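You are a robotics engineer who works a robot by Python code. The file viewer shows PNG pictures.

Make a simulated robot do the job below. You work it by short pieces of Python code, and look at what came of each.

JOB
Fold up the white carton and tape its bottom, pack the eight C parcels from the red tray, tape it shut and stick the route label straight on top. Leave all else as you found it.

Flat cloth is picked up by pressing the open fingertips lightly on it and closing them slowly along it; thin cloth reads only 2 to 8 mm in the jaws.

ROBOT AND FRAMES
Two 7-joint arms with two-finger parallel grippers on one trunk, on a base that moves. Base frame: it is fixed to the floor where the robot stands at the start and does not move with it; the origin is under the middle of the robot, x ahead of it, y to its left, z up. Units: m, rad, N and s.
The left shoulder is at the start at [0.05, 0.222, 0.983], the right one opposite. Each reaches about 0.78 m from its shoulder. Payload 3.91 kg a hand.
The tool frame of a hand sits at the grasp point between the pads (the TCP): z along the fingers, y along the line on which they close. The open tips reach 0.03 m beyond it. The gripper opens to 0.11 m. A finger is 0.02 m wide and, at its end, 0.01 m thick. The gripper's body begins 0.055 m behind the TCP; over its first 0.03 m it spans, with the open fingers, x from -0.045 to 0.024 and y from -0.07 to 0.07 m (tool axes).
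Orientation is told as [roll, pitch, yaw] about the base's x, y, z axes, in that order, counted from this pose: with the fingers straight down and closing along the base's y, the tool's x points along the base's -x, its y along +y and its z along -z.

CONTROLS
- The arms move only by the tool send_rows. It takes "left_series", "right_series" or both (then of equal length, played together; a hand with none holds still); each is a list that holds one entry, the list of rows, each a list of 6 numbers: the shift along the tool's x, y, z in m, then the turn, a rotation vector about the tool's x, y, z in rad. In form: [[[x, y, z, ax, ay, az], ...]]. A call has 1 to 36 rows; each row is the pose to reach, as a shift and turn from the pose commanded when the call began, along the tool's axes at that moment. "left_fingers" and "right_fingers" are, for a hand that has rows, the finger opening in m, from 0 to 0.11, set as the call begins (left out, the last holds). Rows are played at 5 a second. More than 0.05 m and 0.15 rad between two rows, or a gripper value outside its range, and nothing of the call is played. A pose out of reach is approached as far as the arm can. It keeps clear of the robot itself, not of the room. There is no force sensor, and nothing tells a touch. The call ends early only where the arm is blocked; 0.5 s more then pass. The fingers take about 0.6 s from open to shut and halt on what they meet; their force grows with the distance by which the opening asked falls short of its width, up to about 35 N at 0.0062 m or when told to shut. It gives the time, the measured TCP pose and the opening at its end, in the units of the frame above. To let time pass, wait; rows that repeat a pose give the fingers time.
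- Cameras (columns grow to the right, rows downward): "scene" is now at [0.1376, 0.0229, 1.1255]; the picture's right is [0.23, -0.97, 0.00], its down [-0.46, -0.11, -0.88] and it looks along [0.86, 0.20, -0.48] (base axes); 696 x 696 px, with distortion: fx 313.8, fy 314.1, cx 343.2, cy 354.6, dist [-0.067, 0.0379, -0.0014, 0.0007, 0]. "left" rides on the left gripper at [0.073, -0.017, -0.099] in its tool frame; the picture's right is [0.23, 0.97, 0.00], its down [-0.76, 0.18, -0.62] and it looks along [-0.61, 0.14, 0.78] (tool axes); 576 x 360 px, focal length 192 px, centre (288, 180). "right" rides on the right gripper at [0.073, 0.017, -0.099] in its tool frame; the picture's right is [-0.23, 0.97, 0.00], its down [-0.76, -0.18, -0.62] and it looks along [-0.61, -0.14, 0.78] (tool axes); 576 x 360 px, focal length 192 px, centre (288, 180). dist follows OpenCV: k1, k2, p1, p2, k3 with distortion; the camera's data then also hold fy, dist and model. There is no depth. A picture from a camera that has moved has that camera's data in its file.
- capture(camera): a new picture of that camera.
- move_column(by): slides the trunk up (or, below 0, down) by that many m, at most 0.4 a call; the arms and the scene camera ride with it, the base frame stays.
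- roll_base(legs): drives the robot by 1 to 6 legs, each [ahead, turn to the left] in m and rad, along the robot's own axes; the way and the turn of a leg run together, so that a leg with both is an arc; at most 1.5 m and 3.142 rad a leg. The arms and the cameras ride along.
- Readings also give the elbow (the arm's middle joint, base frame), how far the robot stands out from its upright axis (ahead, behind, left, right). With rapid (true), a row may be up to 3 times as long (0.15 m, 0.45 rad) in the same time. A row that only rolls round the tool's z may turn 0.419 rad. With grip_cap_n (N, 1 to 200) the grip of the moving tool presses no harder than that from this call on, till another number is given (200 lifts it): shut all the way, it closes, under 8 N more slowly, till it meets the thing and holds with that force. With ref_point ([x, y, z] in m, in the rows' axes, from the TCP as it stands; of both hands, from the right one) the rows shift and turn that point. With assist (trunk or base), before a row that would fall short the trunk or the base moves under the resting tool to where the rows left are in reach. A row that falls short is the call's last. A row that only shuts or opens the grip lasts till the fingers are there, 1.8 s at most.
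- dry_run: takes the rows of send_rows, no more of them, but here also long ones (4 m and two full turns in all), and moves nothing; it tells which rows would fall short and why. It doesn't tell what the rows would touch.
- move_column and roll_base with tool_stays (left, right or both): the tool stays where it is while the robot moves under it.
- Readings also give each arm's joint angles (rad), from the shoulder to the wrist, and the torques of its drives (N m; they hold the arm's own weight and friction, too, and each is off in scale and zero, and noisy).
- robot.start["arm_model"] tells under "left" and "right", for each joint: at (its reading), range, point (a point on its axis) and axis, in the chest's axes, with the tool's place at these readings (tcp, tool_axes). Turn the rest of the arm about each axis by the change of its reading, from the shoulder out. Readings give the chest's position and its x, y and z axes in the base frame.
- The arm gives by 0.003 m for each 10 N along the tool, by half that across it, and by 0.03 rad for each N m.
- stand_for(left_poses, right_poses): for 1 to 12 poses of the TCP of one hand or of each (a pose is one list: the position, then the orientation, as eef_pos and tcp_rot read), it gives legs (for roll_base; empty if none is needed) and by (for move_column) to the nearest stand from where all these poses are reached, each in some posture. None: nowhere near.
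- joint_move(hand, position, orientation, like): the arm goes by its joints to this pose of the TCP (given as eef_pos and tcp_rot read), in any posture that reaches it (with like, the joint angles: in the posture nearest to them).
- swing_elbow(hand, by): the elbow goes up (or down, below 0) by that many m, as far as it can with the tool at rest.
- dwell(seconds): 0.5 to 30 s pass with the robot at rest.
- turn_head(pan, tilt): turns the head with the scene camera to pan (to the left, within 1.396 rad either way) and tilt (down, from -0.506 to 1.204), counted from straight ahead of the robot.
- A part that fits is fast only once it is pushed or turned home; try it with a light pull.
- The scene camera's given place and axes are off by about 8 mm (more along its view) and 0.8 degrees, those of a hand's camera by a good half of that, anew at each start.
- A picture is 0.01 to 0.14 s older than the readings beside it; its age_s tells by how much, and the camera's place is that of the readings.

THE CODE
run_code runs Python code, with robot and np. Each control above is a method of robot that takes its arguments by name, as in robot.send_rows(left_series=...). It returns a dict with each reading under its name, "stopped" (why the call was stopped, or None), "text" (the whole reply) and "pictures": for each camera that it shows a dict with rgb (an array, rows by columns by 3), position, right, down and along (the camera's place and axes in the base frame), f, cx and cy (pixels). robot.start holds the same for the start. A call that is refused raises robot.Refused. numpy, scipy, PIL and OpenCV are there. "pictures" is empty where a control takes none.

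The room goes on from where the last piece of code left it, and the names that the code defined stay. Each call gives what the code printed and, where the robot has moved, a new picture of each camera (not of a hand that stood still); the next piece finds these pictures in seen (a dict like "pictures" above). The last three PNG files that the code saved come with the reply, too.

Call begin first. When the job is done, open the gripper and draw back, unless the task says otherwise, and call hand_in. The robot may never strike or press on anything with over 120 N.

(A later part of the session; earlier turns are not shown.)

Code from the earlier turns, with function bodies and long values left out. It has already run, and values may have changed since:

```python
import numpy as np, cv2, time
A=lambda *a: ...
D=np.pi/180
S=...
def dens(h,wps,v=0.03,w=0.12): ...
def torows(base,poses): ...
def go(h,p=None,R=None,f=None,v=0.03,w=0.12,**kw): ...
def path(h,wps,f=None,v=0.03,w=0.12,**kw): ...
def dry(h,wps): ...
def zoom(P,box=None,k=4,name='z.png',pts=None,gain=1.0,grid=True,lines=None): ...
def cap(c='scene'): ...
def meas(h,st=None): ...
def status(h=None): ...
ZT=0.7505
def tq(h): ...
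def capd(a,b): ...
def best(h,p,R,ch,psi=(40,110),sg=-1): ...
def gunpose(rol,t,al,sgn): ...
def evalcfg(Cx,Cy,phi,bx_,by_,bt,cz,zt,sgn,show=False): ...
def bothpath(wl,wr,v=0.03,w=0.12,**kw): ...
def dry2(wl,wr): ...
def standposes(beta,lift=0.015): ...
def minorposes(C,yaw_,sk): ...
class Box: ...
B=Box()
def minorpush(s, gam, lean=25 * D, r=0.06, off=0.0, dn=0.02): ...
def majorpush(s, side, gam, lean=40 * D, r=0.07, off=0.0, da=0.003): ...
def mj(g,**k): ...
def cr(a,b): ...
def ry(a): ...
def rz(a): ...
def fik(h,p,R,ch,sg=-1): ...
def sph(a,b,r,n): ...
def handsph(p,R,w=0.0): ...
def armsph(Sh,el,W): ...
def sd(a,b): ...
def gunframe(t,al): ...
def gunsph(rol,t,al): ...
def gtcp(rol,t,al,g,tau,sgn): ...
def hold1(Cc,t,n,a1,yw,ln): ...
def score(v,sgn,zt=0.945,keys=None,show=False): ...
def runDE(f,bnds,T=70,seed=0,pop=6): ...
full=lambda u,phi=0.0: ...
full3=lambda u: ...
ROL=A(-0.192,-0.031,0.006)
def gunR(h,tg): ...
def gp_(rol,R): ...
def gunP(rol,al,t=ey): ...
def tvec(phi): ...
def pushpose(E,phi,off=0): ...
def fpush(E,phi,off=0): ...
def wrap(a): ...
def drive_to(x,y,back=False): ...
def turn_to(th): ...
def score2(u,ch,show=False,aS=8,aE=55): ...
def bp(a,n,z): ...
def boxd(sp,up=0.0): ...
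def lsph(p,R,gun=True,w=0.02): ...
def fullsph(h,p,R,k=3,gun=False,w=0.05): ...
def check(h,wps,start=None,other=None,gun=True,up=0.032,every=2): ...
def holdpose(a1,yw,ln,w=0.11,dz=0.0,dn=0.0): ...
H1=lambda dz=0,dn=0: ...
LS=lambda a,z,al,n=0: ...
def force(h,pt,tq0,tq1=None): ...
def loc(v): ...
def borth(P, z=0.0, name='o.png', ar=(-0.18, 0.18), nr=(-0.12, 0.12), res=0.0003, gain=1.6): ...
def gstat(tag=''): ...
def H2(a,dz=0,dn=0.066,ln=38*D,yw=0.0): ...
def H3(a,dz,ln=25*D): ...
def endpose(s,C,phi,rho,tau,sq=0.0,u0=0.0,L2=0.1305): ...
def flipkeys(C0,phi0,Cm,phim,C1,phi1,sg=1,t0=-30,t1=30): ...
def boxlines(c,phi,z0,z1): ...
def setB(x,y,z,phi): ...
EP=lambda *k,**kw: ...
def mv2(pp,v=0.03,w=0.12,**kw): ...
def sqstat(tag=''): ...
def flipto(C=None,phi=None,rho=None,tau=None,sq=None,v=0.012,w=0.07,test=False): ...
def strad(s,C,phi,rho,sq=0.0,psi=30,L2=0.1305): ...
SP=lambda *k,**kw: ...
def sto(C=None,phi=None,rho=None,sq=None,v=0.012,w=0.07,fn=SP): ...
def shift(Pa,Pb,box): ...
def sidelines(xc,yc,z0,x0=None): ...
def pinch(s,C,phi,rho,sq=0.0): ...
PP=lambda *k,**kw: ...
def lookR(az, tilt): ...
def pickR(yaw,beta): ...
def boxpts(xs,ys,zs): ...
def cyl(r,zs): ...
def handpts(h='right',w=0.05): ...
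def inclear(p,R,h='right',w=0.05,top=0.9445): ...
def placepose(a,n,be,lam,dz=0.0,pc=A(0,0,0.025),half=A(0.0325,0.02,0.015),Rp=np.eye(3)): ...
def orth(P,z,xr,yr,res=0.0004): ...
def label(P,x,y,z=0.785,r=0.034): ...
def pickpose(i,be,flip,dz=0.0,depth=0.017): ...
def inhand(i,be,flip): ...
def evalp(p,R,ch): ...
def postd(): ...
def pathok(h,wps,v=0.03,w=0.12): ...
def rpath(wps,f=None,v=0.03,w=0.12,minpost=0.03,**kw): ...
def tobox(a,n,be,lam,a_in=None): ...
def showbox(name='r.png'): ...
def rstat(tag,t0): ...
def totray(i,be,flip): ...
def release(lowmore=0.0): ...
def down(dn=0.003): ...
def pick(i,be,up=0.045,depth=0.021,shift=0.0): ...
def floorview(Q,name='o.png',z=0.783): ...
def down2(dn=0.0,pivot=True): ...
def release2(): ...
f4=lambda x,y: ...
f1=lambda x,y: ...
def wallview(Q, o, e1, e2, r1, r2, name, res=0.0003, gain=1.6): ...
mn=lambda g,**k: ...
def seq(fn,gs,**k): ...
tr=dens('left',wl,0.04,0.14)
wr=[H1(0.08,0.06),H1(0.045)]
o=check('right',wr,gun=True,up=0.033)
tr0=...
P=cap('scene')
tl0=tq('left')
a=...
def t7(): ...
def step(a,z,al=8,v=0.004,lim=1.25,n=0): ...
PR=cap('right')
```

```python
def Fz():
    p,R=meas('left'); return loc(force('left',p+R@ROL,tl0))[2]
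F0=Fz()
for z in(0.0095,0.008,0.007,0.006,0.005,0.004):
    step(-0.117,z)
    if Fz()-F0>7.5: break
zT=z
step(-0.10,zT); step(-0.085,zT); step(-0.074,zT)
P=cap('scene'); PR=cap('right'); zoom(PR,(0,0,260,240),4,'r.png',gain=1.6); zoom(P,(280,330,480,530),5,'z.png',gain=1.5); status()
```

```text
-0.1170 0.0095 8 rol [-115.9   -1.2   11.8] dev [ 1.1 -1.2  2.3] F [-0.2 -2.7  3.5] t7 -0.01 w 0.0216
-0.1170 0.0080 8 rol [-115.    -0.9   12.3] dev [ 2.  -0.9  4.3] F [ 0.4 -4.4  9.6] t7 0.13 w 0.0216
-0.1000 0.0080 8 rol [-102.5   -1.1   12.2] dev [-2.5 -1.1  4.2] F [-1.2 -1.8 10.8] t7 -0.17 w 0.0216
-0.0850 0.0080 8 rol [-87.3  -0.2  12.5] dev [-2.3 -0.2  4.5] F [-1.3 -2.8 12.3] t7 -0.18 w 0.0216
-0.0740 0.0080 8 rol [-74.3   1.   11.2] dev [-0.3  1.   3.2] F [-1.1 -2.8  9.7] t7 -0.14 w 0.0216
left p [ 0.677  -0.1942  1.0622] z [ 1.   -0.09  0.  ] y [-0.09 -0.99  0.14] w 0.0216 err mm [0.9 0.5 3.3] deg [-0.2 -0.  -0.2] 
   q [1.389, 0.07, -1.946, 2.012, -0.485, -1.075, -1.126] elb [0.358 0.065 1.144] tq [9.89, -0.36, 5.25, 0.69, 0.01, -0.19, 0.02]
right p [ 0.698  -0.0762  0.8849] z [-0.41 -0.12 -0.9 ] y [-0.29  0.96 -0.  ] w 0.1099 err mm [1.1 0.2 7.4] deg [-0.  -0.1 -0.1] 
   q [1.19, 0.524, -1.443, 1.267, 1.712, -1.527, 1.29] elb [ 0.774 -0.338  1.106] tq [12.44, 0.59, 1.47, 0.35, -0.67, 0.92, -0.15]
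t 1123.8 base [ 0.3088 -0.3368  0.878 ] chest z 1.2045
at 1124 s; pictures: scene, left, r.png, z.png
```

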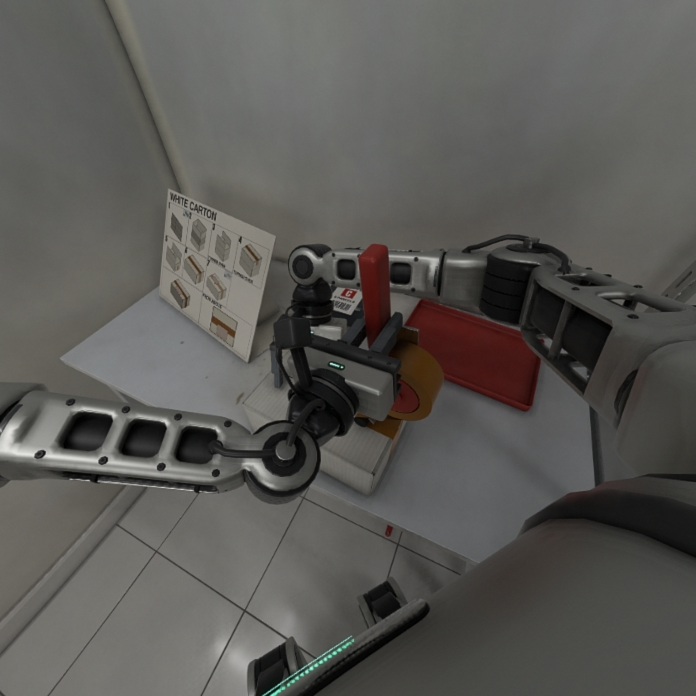

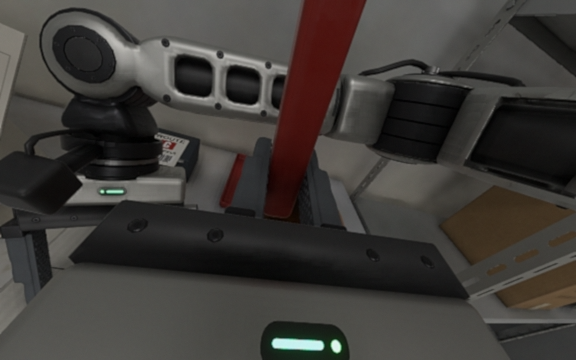

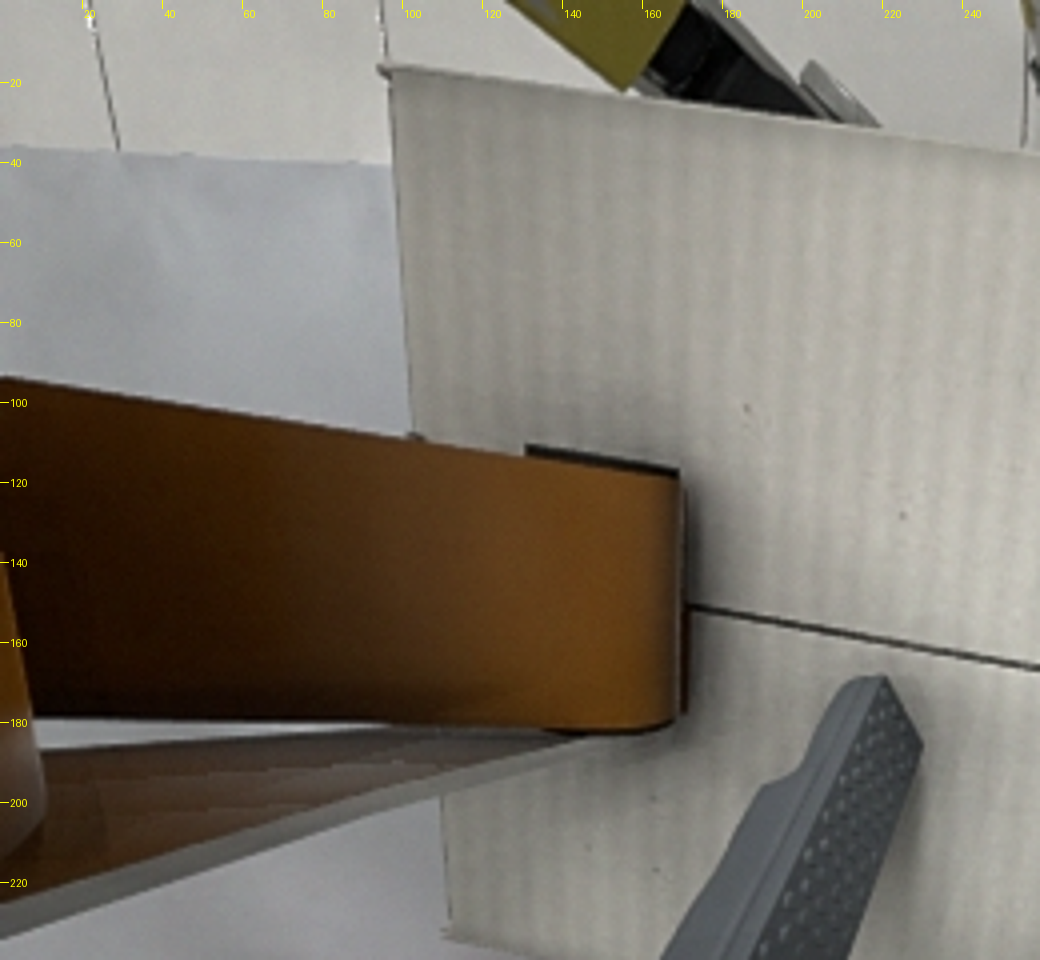

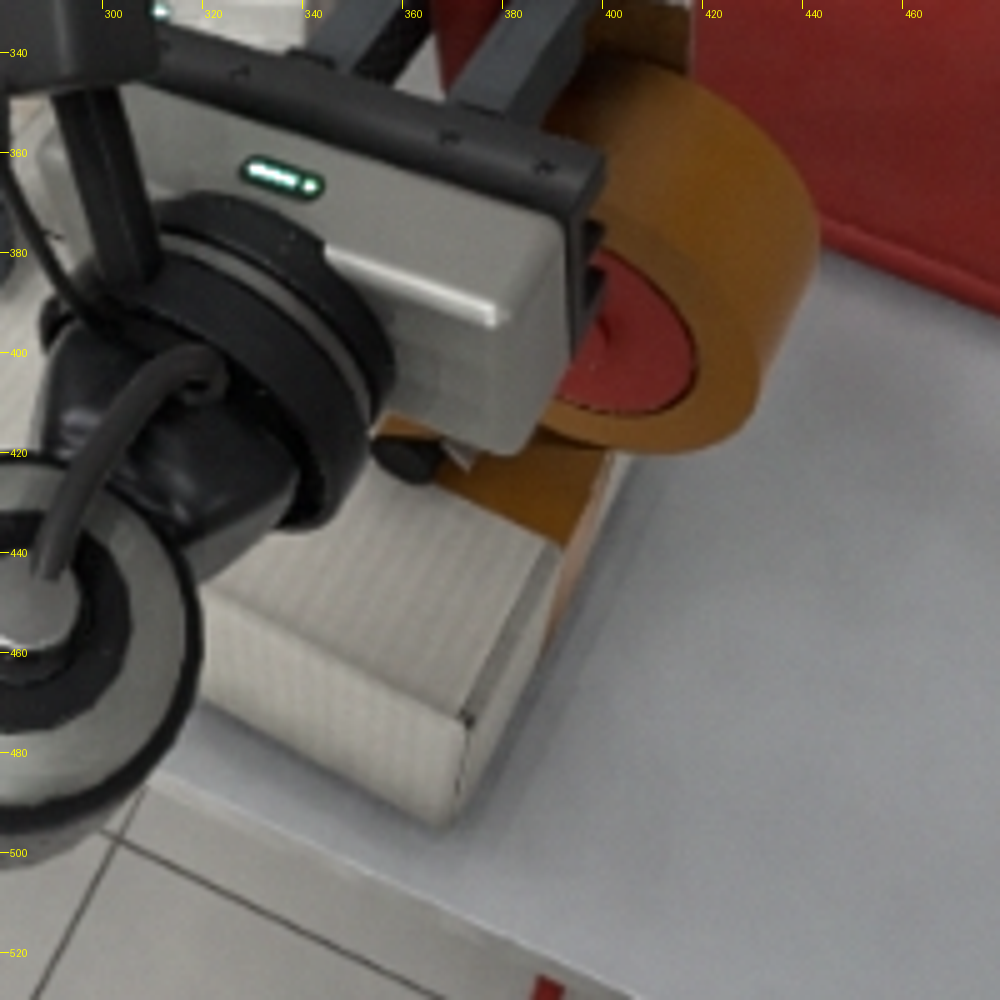

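```python
wr=[H1(0.01),H1(0.05,0.05),(A(0.87,-0.13,0.97),H1()[1])]
o=check('right',wr,gun=True,up=0.0)
rpath(wr[:1],v=0.005); rpath(wr[1:],v=0.02); gstat('alone')
P=cap('scene'); zoom(P,(200,280,480,530),3.6,'z0.png',gain=1.4)
wl=[LS(a,zT,al) for a,al in((-0.04,10),(0.0,12),(0.05,14),(0.095,15))]
o=check('left',wl,gun=True,up=0.0)
if 'every' in dry('left',wl)['text']:
    for a,al in((-0.055,9),(-0.03,10),(0.0,12),(0.03,13),(0.06,14),(0.095,15)):
        step(a,zT,al,v=0.005)
P=cap('scene'); zoom(P,(200,280,480,530),3.6,'z.png',gain=1.4); status()
```

```text
right 9 min margin,other,box,card,post [0.219 0.036 0.01  0.121 0.178] at [8 0 0 4 6]
alone rol [-74.    1.3  12.4] dev [-0.   1.3  4.4] F [-0.7 -3.8 10.8] t7 -0.07 w 0.0216
left 8 min margin,other,box,card,post [ 0.515  0.087 -0.004  0.154  0.355] at [0 7 0 7 0]
every row is in reach
-0.0550 0.0080 9 rol [-53.8   1.7  11.6] dev [1.2 1.7 3.6] F [-1.1 -1.2  9.1] t7 -0.17 w 0.0216
-0.0300 0.0080 10 rol [-29.4  -0.3  12.2] dev [ 0.6 -0.3  4.2] F [ 0.3 -2.9 10.3] t7 0.10 w 0.0216
0.0000 0.0080 12 rol [ 0.3  0.1 12.9] dev [0.3 0.1 4.9] F [-1.3 -0.1  9.7] t7 -0.27 w 0.0216
0.0300 0.0080 13 rol [29.8  2.9 12.4] dev [-0.2  2.9  4.4] F [-1.7  4.4  4.9] t7 -0.30 w 0.0216
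0.0600 0.0080 14 rol [58.5  1.1 12. ] dev [-1.5  1.1  4. ] F [-1.8  6.5  2. ] t7 -0.30 w 0.0216
0.0950 0.0080 15 rol [94.7  0.6 12.6] dev [-0.3  0.6  4.6] F [-1.9  7.5  0.4] t7 -0.30 w 0.0216
left p [ 0.6933 -0.002   1.0625] z [ 1.   -0.09  0.  ] y [-0.08 -0.96  0.26] w 0.0216 err mm [0.2 0.7 4.5] deg [-0.3 -0.1  0.1] 
   q [1.382, 0.476, -1.817, 1.768, -0.857, -0.476, -0.63] elb [0.251 0.122 1.146] tq [11.13, -0.19, 5.38, 0.32, -0.02, -0.13, -0.14]
right p [ 0.8695 -0.1316  0.9715] z [-0.41 -0.12 -0.9 ] y [-0.29  0.96  0.  ] w 0.11 err mm [-0.5 -1.6  1.5] deg [ 0.  -0.2  0.1] 
   q [1.4, 0.616, -1.429, 0.815, 1.759, -1.824, 0.808] elb [ 0.791 -0.355  1.162] tq [19.96, 0.98, 2.72, 0.34, 0.28, -0.23, 0.05]
t 1138.4 base [ 0.3088 -0.3368  0.878 ] chest z 1.2027
at 1138 s; pictures: scene, right, left, z0.png, z.png
```

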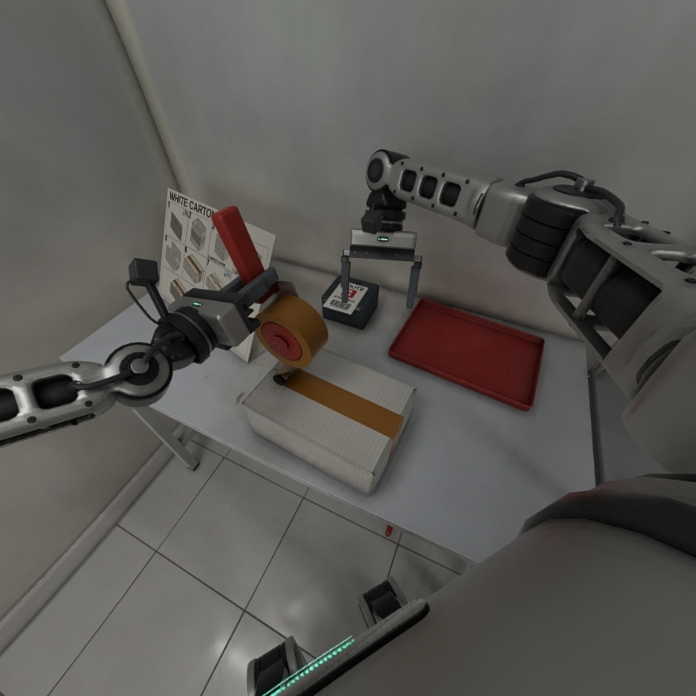

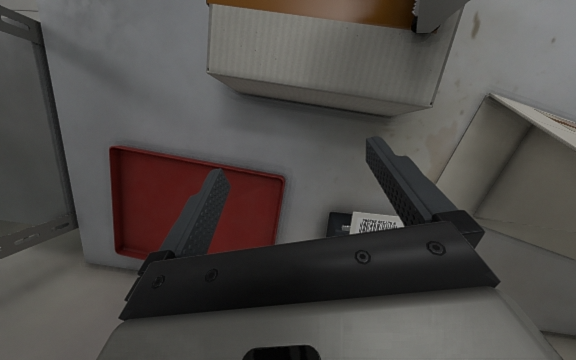

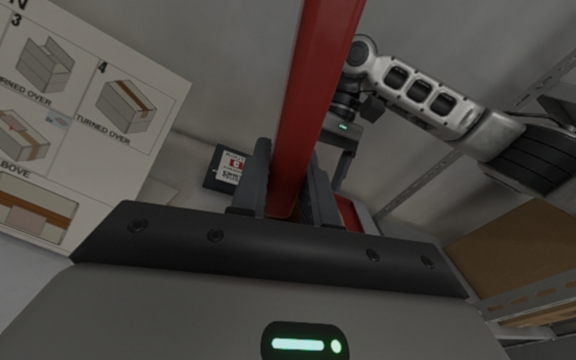

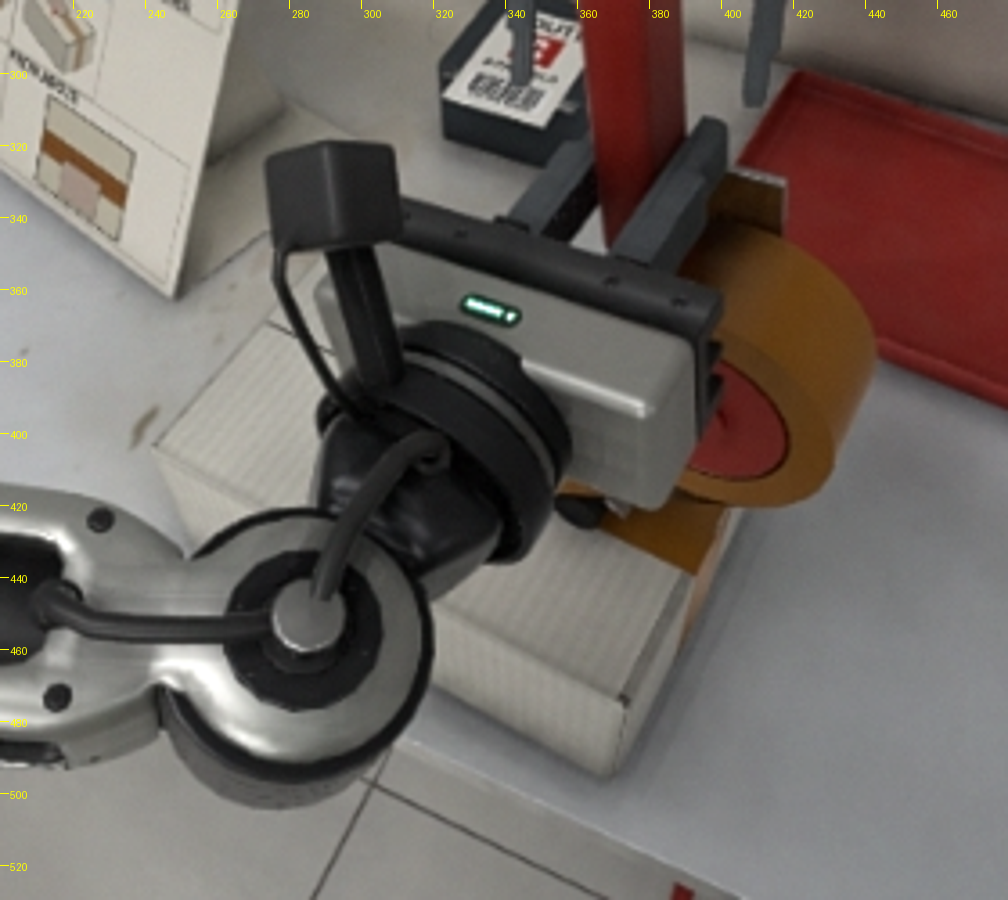

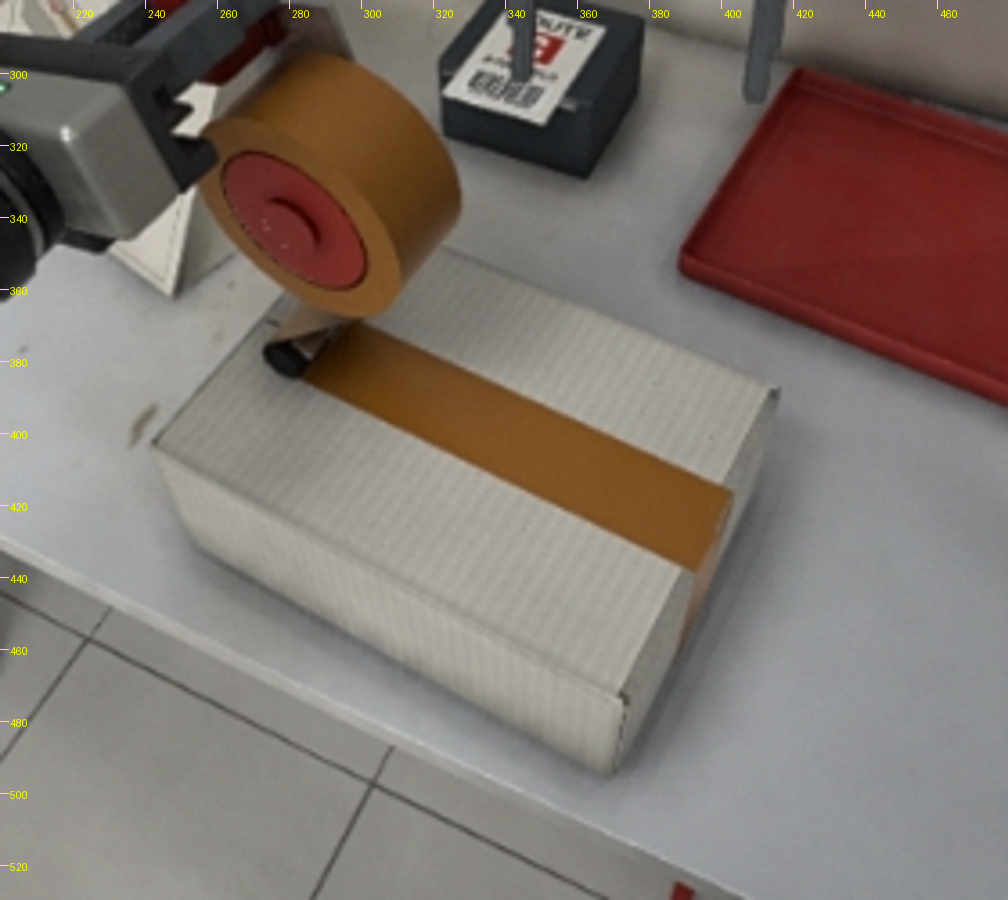

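```python
h=H3(-0.075,0.07)
wr=[(A(0.82,-0.19,0.98),pickR(45,0)),h,H3(-0.072,0.008)]
o=check('right',wr,gun=True,up=0.0)
rpath(wr[:2],f=0.09,v=0.025); rpath(wr[2:],v=0.01); tr0=tq('right')
for dz in(0.001,-0.002,-0.004,-0.006,-0.008,-0.0095):
    rpath([H3(-0.072,dz)],v=0.003); p,R=meas('right'); tip=p+R@A(0.009,0,0.029); F=loc(force('right',tip,tr0)); print(dz,np.round(loc(tip-B.c),4),np.round(F,1))
    if F[2]>13: break
PR=cap('right'); zoom(PR,None,1.7,'r.png',gain=1.5,lines=boxlines(B.c,B.phi,ZT,0.854)); borth(PR,-0.0025,'o.png')
wl=[LS(0.108,0.0135,15),LS(0.108,0.0135,58),LS(0.127,0.007,58),LS(0.146,0.003,58),LS(0.143,-0.055,58),LS(0.143,-0.055,32),LS(0.17,-0.055,32),LS(0.17,0.05,40)]
o=check('left',wl,gun=True,up=0.0); print(np.round(o[:,0],2),np.round(o[:,3],3))
tr=dens('left',wl,0.04,0.12); print(len(tr),robot.dry_run(left_series=[torows(S.cmd['left'],tr)])['text'])
```

```text
right 16 min margin,other,box,card,post [0.095 0.044 0.008 0.165 0.051] at [12  8 15  0 12]
Traceback (most recent call last):
  File "code173", line 4, in <module>
    rpath(wr[:2],f=0.09,v=0.025); rpath(wr[2:],v=0.01); tr0=tq('right')
    ~~~~~^^^^^^^^^^^^^^^^^^^^^^^
  File "code130", line 10, in rpath
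    if pm<minpost: raise RuntimeError('post %.3f'%pm)
                   ^^^^^^^^^^^^^^^^^^^^^^^^^^^^^^^^^^
RuntimeError: post 0.028
at 1138 s; pictures: none, as the robot has not moved
```

```python
H3b=lambda a,dz:H3(a,dz,ln=14*D)
wr=[(A(0.82,-0.18,0.98),pickR(45,0)),H3b(-0.078,0.05),H3b(-0.075,0.008)]
o=check('right',wr,gun=True,up=0.0); print(pathok('right',wr))
if o[:,1].min()>0.02:
    rpath(wr[:2],f=0.09,v=0.025); rpath(wr[2:],v=0.01); tr0=tq('right'); print(postd())
    for dz in(0.001,-0.002,-0.004,-0.006,-0.008,-0.0095):
        rpath([H3b(-0.075,dz)],v=0.003); p,R=meas('right'); tip=p+R@A(0.009,0,0.029); F=loc(force('right',tip,tr0)); print(dz,np.round(loc(tip-B.c),4),np.round(F,1))
        if F[2]>13: break
    PR=cap('right'); zoom(PR,None,1.7,'r.png',gain=1.5,lines=boxlines(B.c,B.phi,ZT,0.854)); borth(PR,-0.0025,'o.png')
wl=[LS(0.108,0.0135,15),LS(0.108,0.0135,58),LS(0.127,0.007,58),LS(0.146,0.003,58),LS(0.143,-0.055,58),LS(0.143,-0.055,32),LS(0.17,-0.055,32),LS(0.17,0.05,40)]
o=check('left',wl,gun=True,up=0.0); print(np.round(o[:,0],2),np.round(o[:,3],3))
tr=dens('left',wl,0.04,0.12); print(len(tr),robot.dry_run(left_series=[torows(S.cmd['left'],tr)])['text'])
```

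```text
right 15 min margin,other,box,card,post [0.212 0.036 0.007 0.163 0.085] at [12  7 14  0 12]
0.057
0.116
0.001 [-0.074  -0.0004  0.0027] [-0.5  0.2  1. ]
-0.002 [-0.075  -0.0004 -0.0003] [-0.5  0.1  1. ]
-0.004 [-0.075  -0.0005 -0.0005] [-2.  -0.7  4.9]
-0.006 [-0.075  -0.0005 -0.0006] [-3.2 -0.7  9.6]
-0.008 [-0.075  -0.0005 -0.0007] [-4.1 -0.4 13.7]
left 21 min margin,other,box,card,post [-0.229  0.066 -0.01   0.046  0.529] at [19  0  3 11  0]
[ 0.78  0.84  0.91  0.9   0.66  0.29  0.09 -0.02 -0.1  -0.16 -0.12 -0.1  -0.04  0.03  0.13  0.28  0.06 -0.02 -0.11 -0.23 -0.19] [0.147 0.135 0.124 0.112 0.103 0.095 0.092 0.083 0.071 0.061 0.055 0.046 0.055 0.064 0.073 0.082 0.064 0.069 0.072 0.078 0.083]
20 every row is in reach
at 1145 s; pictures: scene, right, r.png, o.png
```

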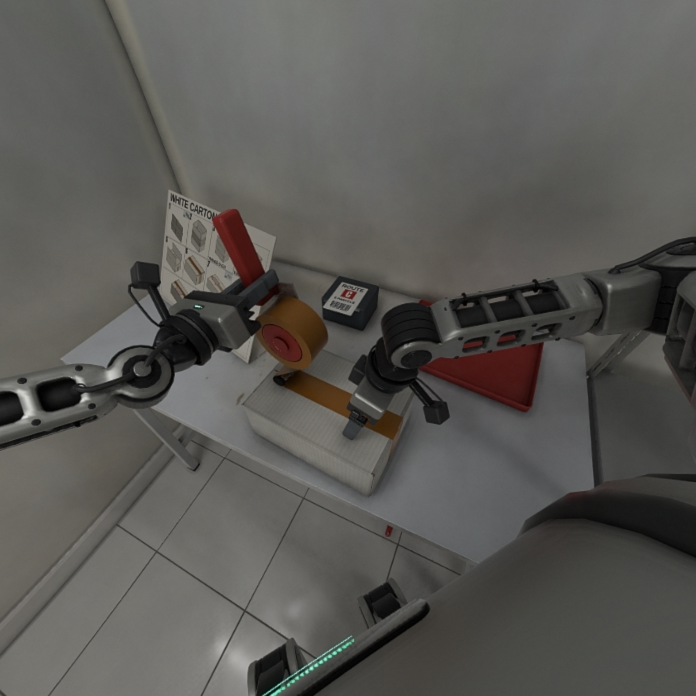

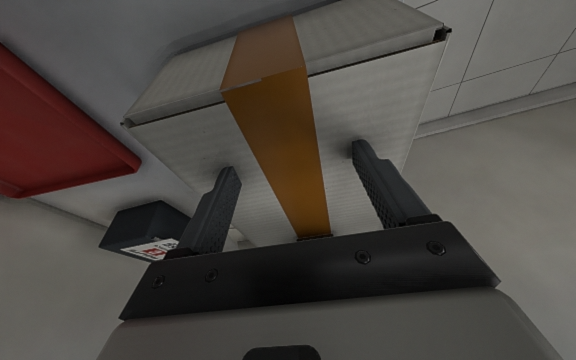

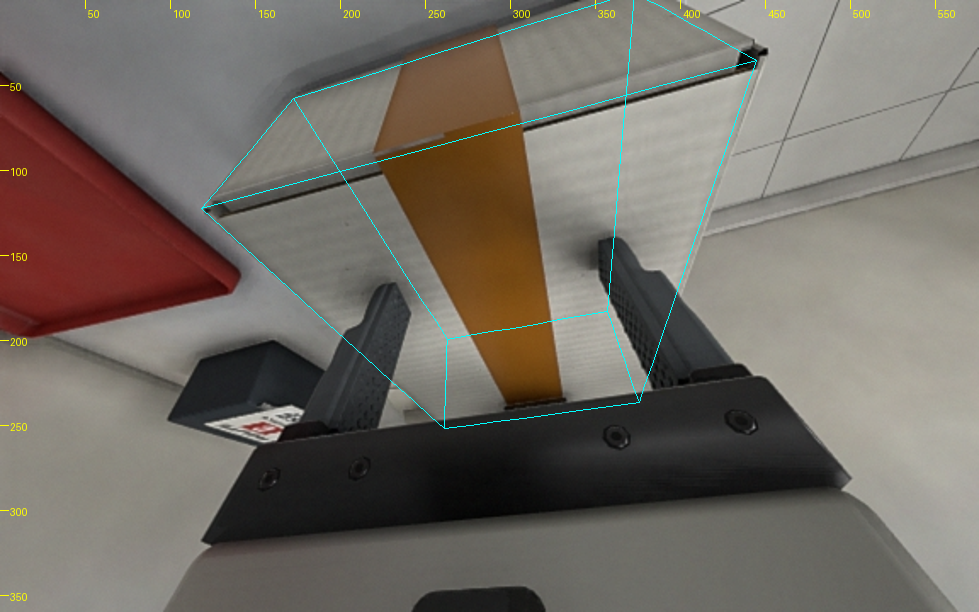

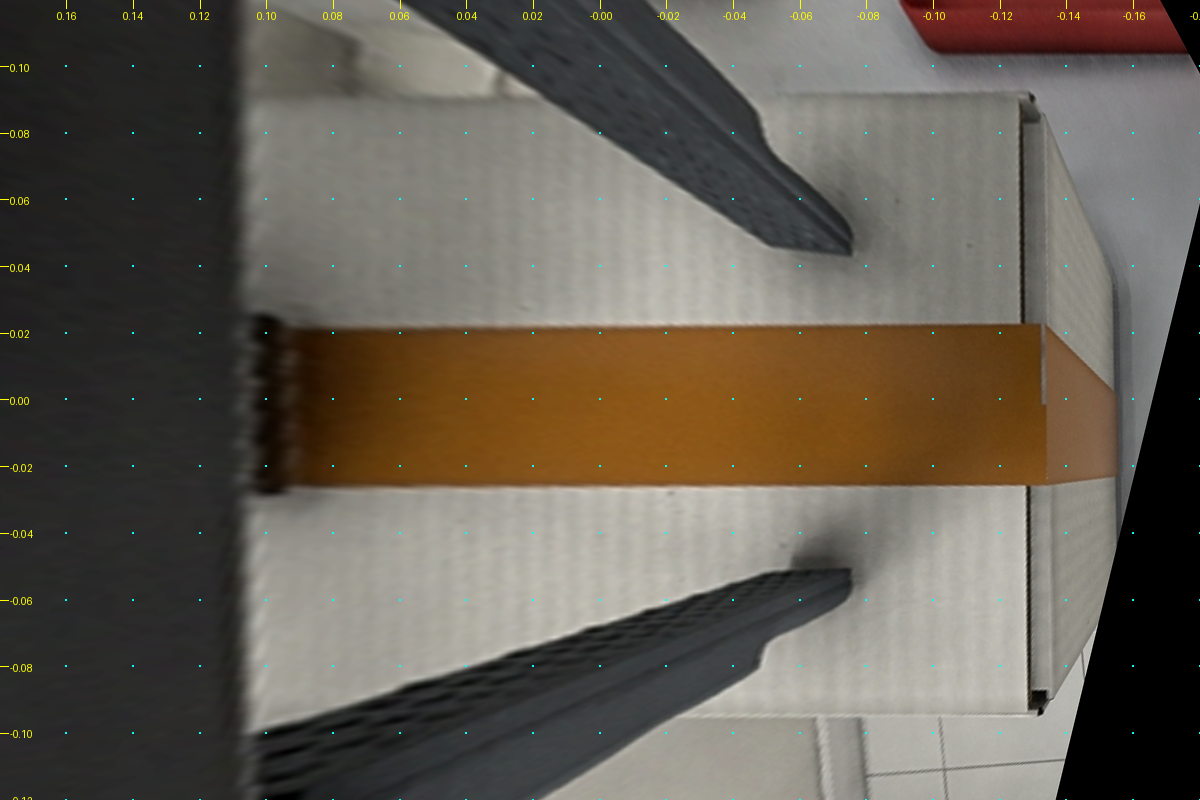

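```python
step(0.108,zT,15,v=0.005); step(0.108,0.0125,15,v=0.003)
for al in(25,35,45,52,58):
    go('left',*LS(0.108,0.0125,al),v=0.004,w=0.05); print(al,np.round(S.last['left_joint angles'],2)); gstat(al)
tl0=tq('left'); gstat('light')
step(0.109,0.009,58); step(0.111,0.0065,58); step(0.119,0.0062,58); step(0.127,0.0062,58)
P=cap('scene'); zoom(P,(160,260,400,480),4.2,'z.png',gain=1.4); status('left')
```

```text
0.1080 0.0080 15 rol [105.8  -0.7  12.2] dev [-2.2 -0.7  4.2] F [-1.2  7.8 -2.6] t7 -0.11 w 0.0216
0.1080 0.0125 15 rol [108.8  -1.1  12.9] dev [ 0.8 -1.1  0.4] F [-0.4  6.8 -8.2] t7 0.13 w 0.0216
25 [ 1.23  0.52 -1.61  1.64 -1.09 -0.26 -0.34]
25 rol [108.4  -0.1  14.1] dev [ 0.4 -0.1  1.6] F [-1.8  6.8 -8.6] t7 0.11 w 0.0216
35 [ 0.8   0.41 -0.97  1.52 -1.6   0.19 -0.07]
35 rol [108.5   1.2  14.4] dev [0.5 1.2 1.9] F [ 0.3 -0.6 -4. ] t7 0.20 w 0.0216
45 [ 0.73  0.33 -0.8   1.38 -1.31  0.34 -0.32]
45 rol [110.3   1.3  13.9] dev [2.3 1.3 1.4] F [ 0.6 -2.2 -2.8] t7 0.17 w 0.0216
52 [ 0.71  0.28 -0.73  1.28 -1.21  0.42 -0.36]
52 rol [108.1  -2.7  14.5] dev [ 0.1 -2.7  2. ] F [ 1.3 -3.6 -2. ] t7 0.19 w 0.0216
58 [ 0.71  0.24 -0.67  1.17 -1.14  0.49 -0.39]
58 rol [108.8   1.4  14.6] dev [0.8 1.4 2.1] F [ 1.9 -4.4 -1.9] t7 0.25 w 0.0216
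light rol [108.8   1.4  14.6] dev [0.8 1.4 2.1] F [ 0.  0. -0.] t7 0.00 w 0.0216
0.1090 0.0090 58 rol [109.    1.3  11.9] dev [0.  1.3 2.9] F [-0.3  0.2  2.1] t7 -0.38 w 0.0216
0.1110 0.0065 58 rol [108.4   0.7  12.7] dev [-2.6  0.7  6.2] F [0.3 0.6 4.5] t7 -0.65 w 0.0216
0.1190 0.0062 58 rol [113.7   1.3  12.1] dev [-5.3  1.3  5.9] F [-0.6 -0.1  6.5] t7 -1.09 w 0.0216
0.1270 0.0062 58 rol [122.9   0.4  12. ] dev [-4.1  0.4  5.8] F [-0.9 -0.1  6.1] t7 -1.08 w 0.0216
left p [0.7075 0.1541 0.9932] z [ 1.   -0.09  0.  ] y [-0.05 -0.51  0.86] w 0.0216 err mm [ 0.4 -1.3  2.5] deg [-1.3  0.  -0.1] 
   q [0.731, 0.213, -0.628, 1.07, -1.094, 0.553, -0.452] elb [0.266 0.035 0.997] tq [13.54, -0.77, 3.92, 4.51, 0.06, -0.11, -0.67]
t 1160.4 base [ 0.3088 -0.3368  0.878 ] chest z 1.2048
at 1160 s; pictures: scene, left, z.png
```

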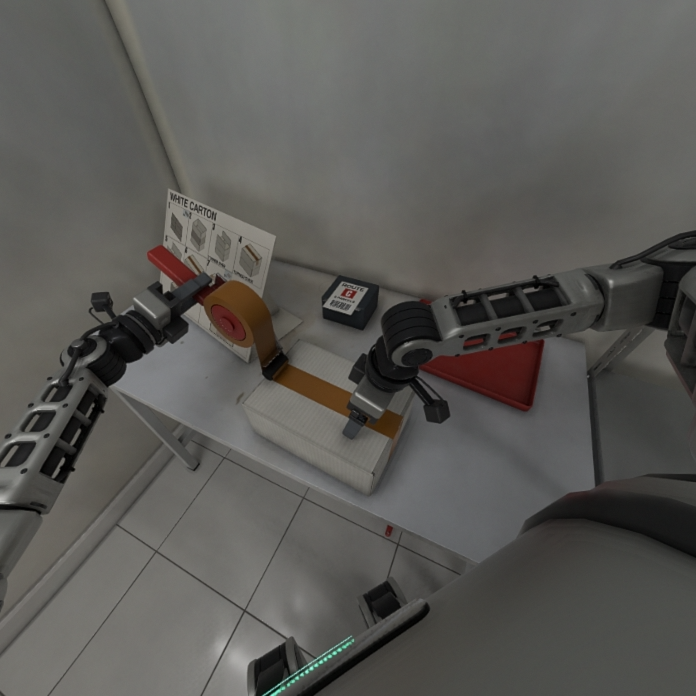

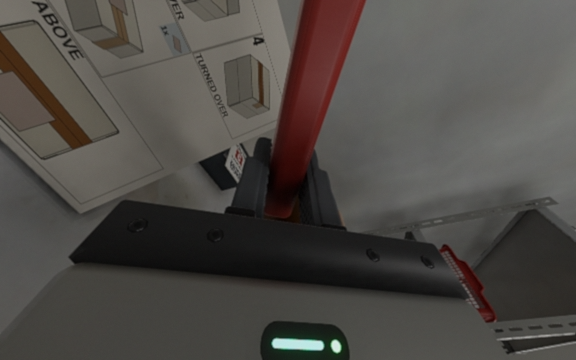

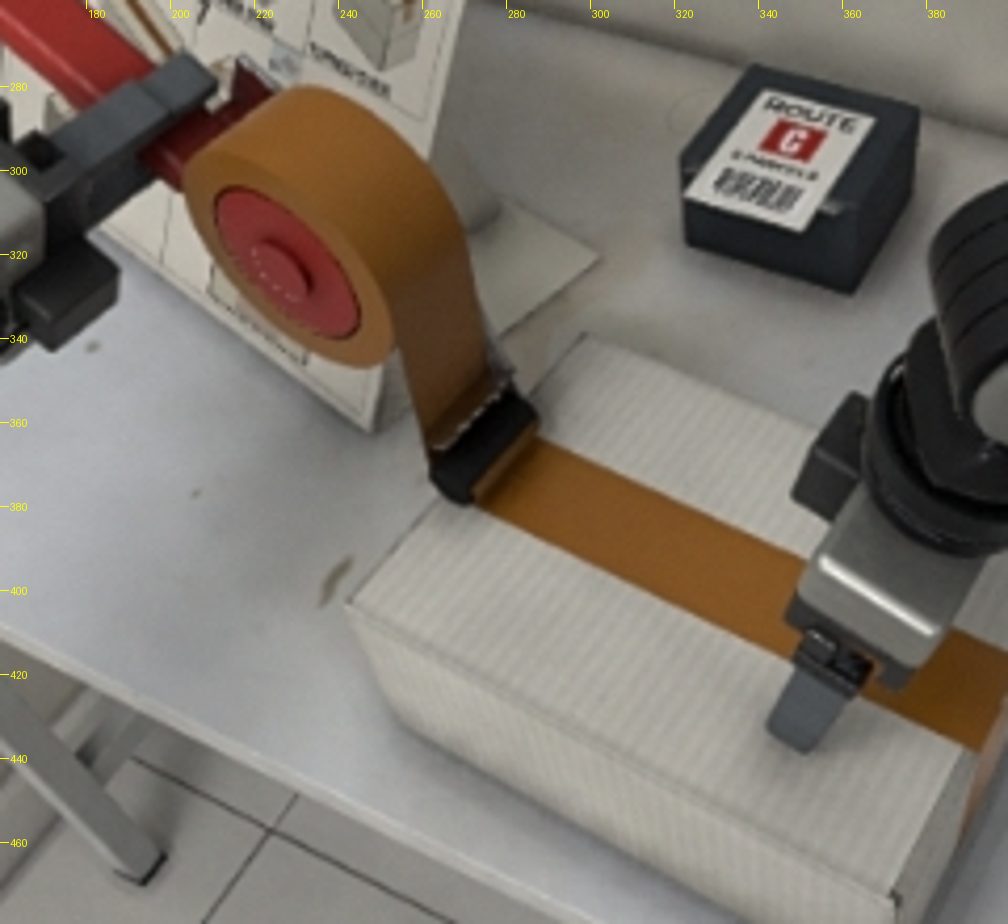

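```python
step(0.134,0.0062,58); step(0.140,0.0055,58); step(0.145,0.002,58); step(0.147,-0.005,58); step(0.146,-0.011,58)
for a in(0.145,0.1435,0.142,0.1405,0.139):
    step(a,-0.014,58,v=0.003)
    p,R=meas('left'); F=loc(force('left',p+R@ROL,tl0))
    if F[0]>4.0: break
aE=a; print(aE)
step(aE,-0.028,58); step(aE,-0.042,58); step(aE,-0.056,58)
P=cap('scene'); zoom(P,(160,260,400,480),4.2,'z.png',gain=1.4); status()
```

```text
0.1340 0.0062 58 rol [128.9   0.7  12.2] dev [-5.1  0.7  6. ] F [-0.4 -0.   5.6] t7 -0.91 w 0.0216
0.1400 0.0055 58 rol [139.6  -0.3   6.4] dev [-0.4 -0.3  0.9] F [1.8 0.1 1.9] t7 -0.11 w 0.0216
0.1450 0.0020 58 rol [144.3   1.2   2.3] dev [-0.7  1.2  0.3] F [ 1.6 -0.1  1.4] t7 -0.03 w 0.0216
0.1470 -0.0050 58 rol [146.9  -0.5  -4.5] dev [-0.1 -0.5  0.5] F [2.3 0.2 0.3] t7 0.20 w 0.0216
0.1460 -0.0110 58 rol [148.1   0.7 -10. ] dev [2.1 0.7 1. ] F [2.3 0.2 0.3] t7 0.18 w 0.0216
0.1450 -0.0140 58 rol [147.6   0.9 -14.7] dev [ 2.6  0.9 -0.7] F [3.3 0.  0.6] t7 0.26 w 0.0216
0.1435 -0.0140 58 rol [146.9   1.5 -15.7] dev [ 3.4  1.5 -1.7] F [ 4.6 -0.1  1. ] t7 0.40 w 0.0216
0.1435
0.1435 -0.0280 58 rol [146.6  -0.7 -28.7] dev [ 3.1 -0.7 -0.7] F [ 4.5 -0.7  1.3] t7 0.34 w 0.0216
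0.1435 -0.0420 58 rol [147.2  -0.5 -44. ] dev [ 3.7 -0.5 -2. ] F [ 4.8 -0.9  1.1] t7 0.39 w 0.0216
0.1435 -0.0560 58 rol [147.   -1.1 -58.5] dev [ 3.5 -1.1 -2.5] F [ 4.9 -0.8  1.2] t7 0.37 w 0.0216
left p [0.7075 0.1732 0.9286] z [ 1.   -0.09 -0.  ] y [-0.05 -0.54  0.84] w 0.0216 err mm [-1.   1.4  0.1] deg [ 1.  -0.   0.1] 
   q [0.756, 0.08, -0.475, 0.696, -0.986, 0.744, -0.848] elb [0.297 0.019 0.999] tq [15.5, -4.11, 2.84, 6.75, 1.73, 1.25, 0.78]
right p [ 0.6822 -0.1903  0.8861] z [ 0.02  0.24 -0.97] y [-1.    0.09 -0.  ] w 0.0901 err mm [-0.4  0.2  7.3] deg [-0.1  0.  -0.1] 
   q [1.138, 1.056, -1.611, 2.211, 0.998, -1.173, 0.644] elb [ 0.799 -0.486  1.134] tq [7.25, 1.82, 1.37, -0.33, -0.55, 0.39, 0.01]
t 1168.8 base [ 0.3088 -0.3368  0.878 ] chest z 1.2048
at 1169 s; pictures: scene, left, z.png
```

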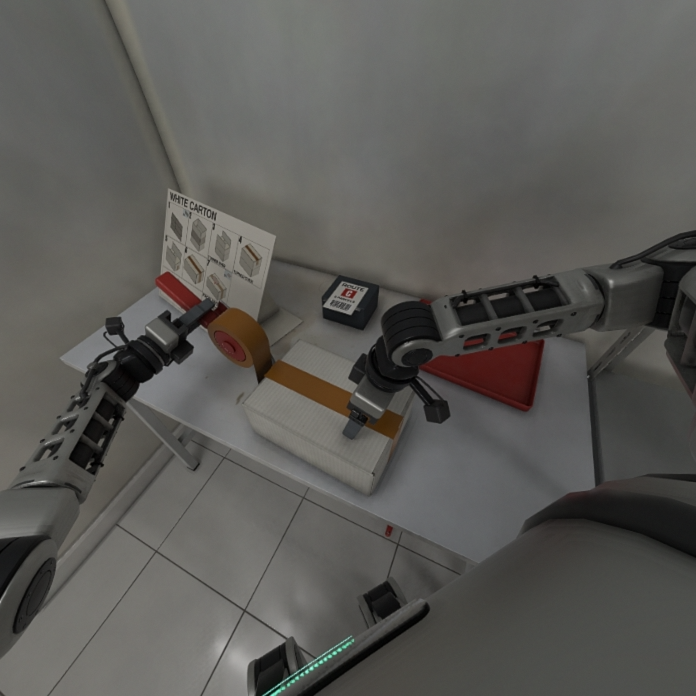

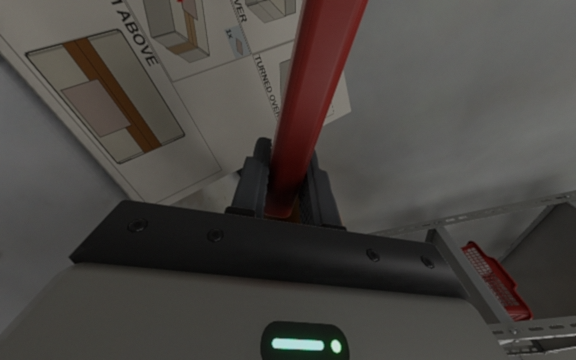

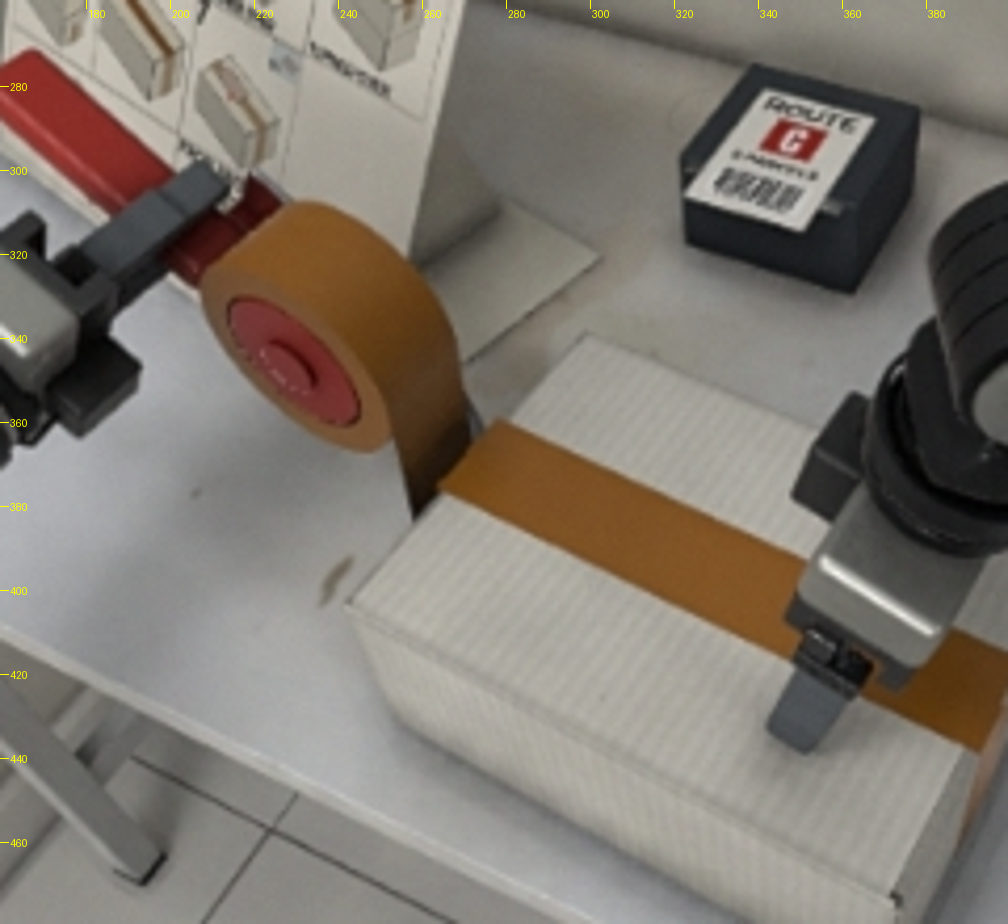

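```python
for al in(52,47,43,40,37,34,32):
    go('left',*LS(aE,-0.056,al),v=0.004,w=0.04); gstat(al)
    if abs(t7())>1.5: break
P1=cap('scene'); zoom(P1,(160,260,400,480),4.2,'z0.png',gain=1.4)
go('left',*LS(0.155,-0.056,al),v=0.004); gstat('off'); go('left',*LS(0.175,-0.056,al),v=0.005); gstat('off')
P=cap('scene'); zoom(P,(160,260,400,480),4.2,'z.png',gain=1.4); status('left')
```

```text
52 rol [146.9   2.3 -57.6] dev [ 3.4  2.3 -1.6] F [ 4.  -1.3  1.6] t7 0.28 w 0.0216
47 rol [146.3   0.4 -57.6] dev [ 2.8  0.4 -1.6] F [ 3.3 -1.   1.5] t7 0.29 w 0.0216
43 rol [146.3   0.7 -56.1] dev [ 2.8  0.7 -0.1] F [ 2.5 -1.3  1.7] t7 0.15 w 0.0216
40 rol [148.   -0.3 -54.6] dev [ 4.5 -0.3  1.4] F [ 2.9 -1.3  2.1] t7 0.23 w 0.0216
37 rol [148.6   0.6 -55.7] dev [5.1 0.6 0.3] F [ 4.5 -2.   3.8] t7 0.39 w 0.0216
34 rol [150.    1.  -54.8] dev [6.5 1.  1.2] F [ 5.2 -2.9  4.8] t7 0.49 w 0.0216
32 rol [153.1   0.7 -53.4] dev [9.6 0.7 2.6] F [ 6.6 -2.5  6.2] t7 0.72 w 0.0216
off rol [152.6  -0.4 -54.6] dev [-2.4 -0.4  1.4] F [-0.1 -1.5  1.3] t7 -0.14 w 0.0216
off rol [176.1  -0.3 -54.6] dev [ 1.1 -0.3  1.4] F [ 0.1 -1.9  1.4] t7 -0.12 w 0.0216
left p [0.705  0.1339 0.9811] z [ 1.   -0.09  0.  ] y [-0.08 -0.84  0.53] w 0.0216 err mm [-0.   1.4  1.3] deg [-0.1 -0.  -0.2] 
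   q [0.66, 0.199, -0.6, 1.145, -1.178, 0.532, -0.892] elb [0.256 0.018 0.98 ] tq [15.07, -2.53, 4.97, 6.82, 1.27, -0.17, 0.29]
t 1179.1 base [ 0.3088 -0.3368  0.878 ] chest z 1.2048
at 1179 s; pictures: scene, left, z0.png, z.png
```

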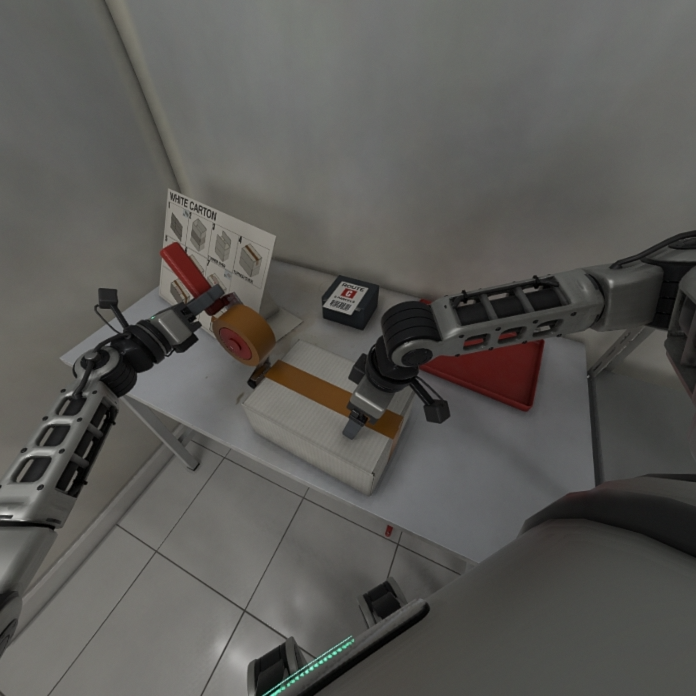

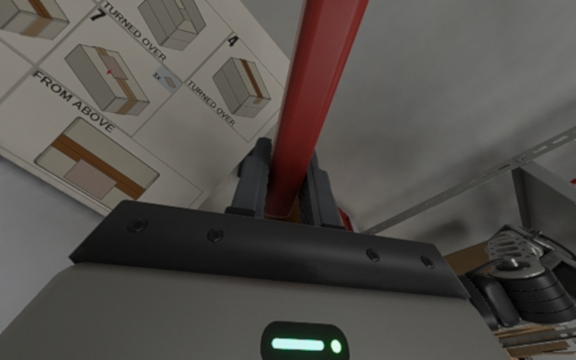

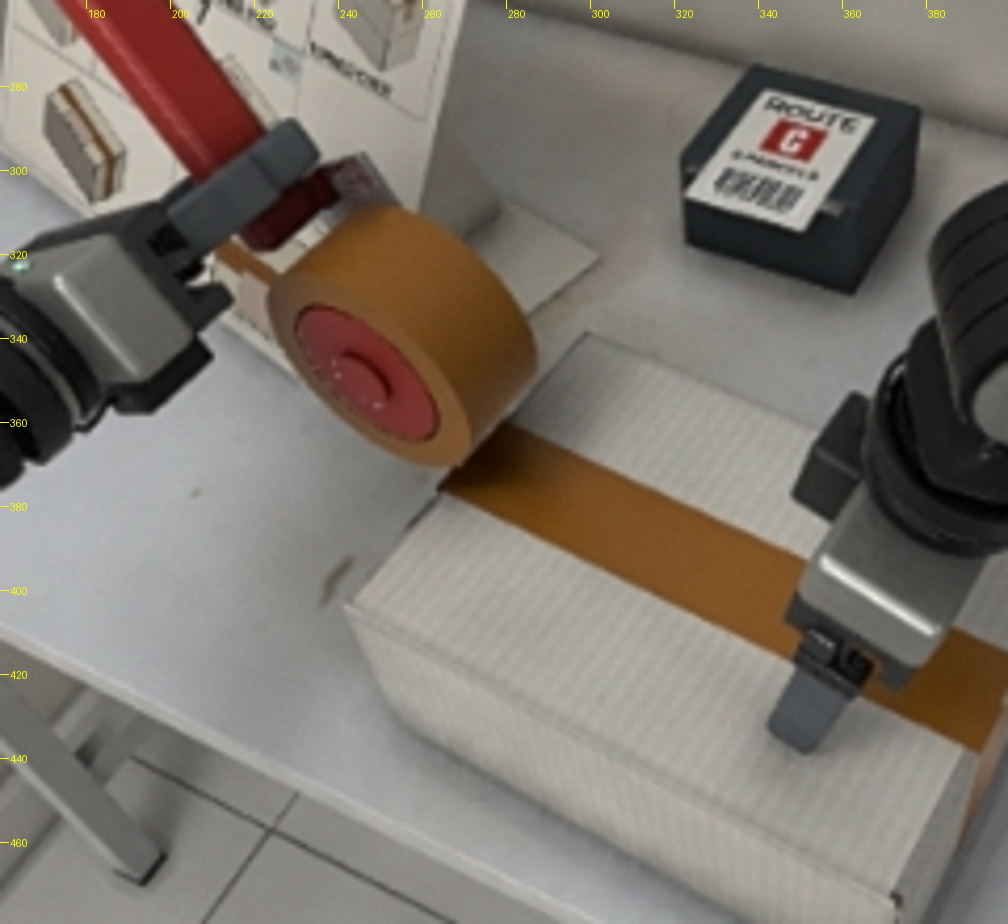

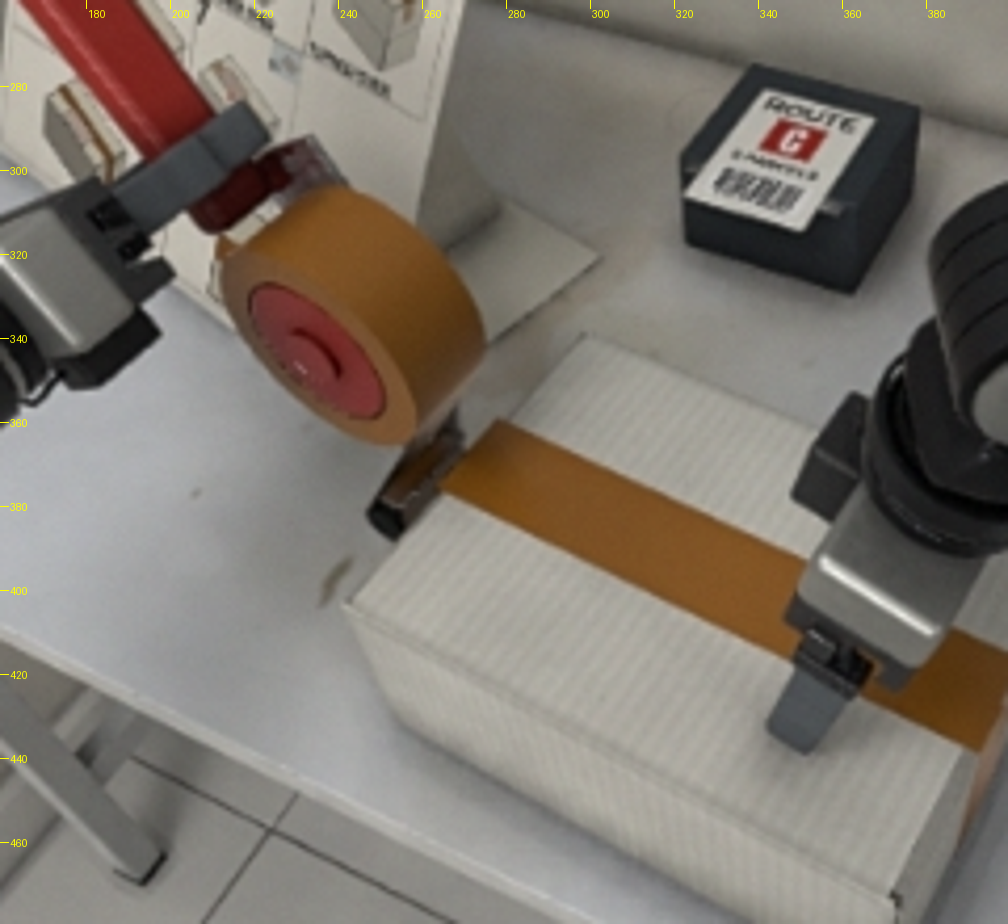

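```python
wl=[LS(0.205,-0.045,32,n=-0.01)]; check('left',wl,gun=True,up=0.0)
path('left',wl,v=0.006); gstat('away')
P=cap('scene'); zoom(P,(200,310,320,420),8,'z.png',gain=1.4)
```

```text
left 2 min margin,other,box,card,post [-0.147  0.184  0.038  0.058  0.646] at [1 0 0 1 0]
away rol [206.4 -10.8 -43.5] dev [ 1.4 -0.8  1.5] F [-0.1 -0.1  0.1] t7 -0.06 w 0.0216
at 1181 s; pictures: scene, left, z.png
```

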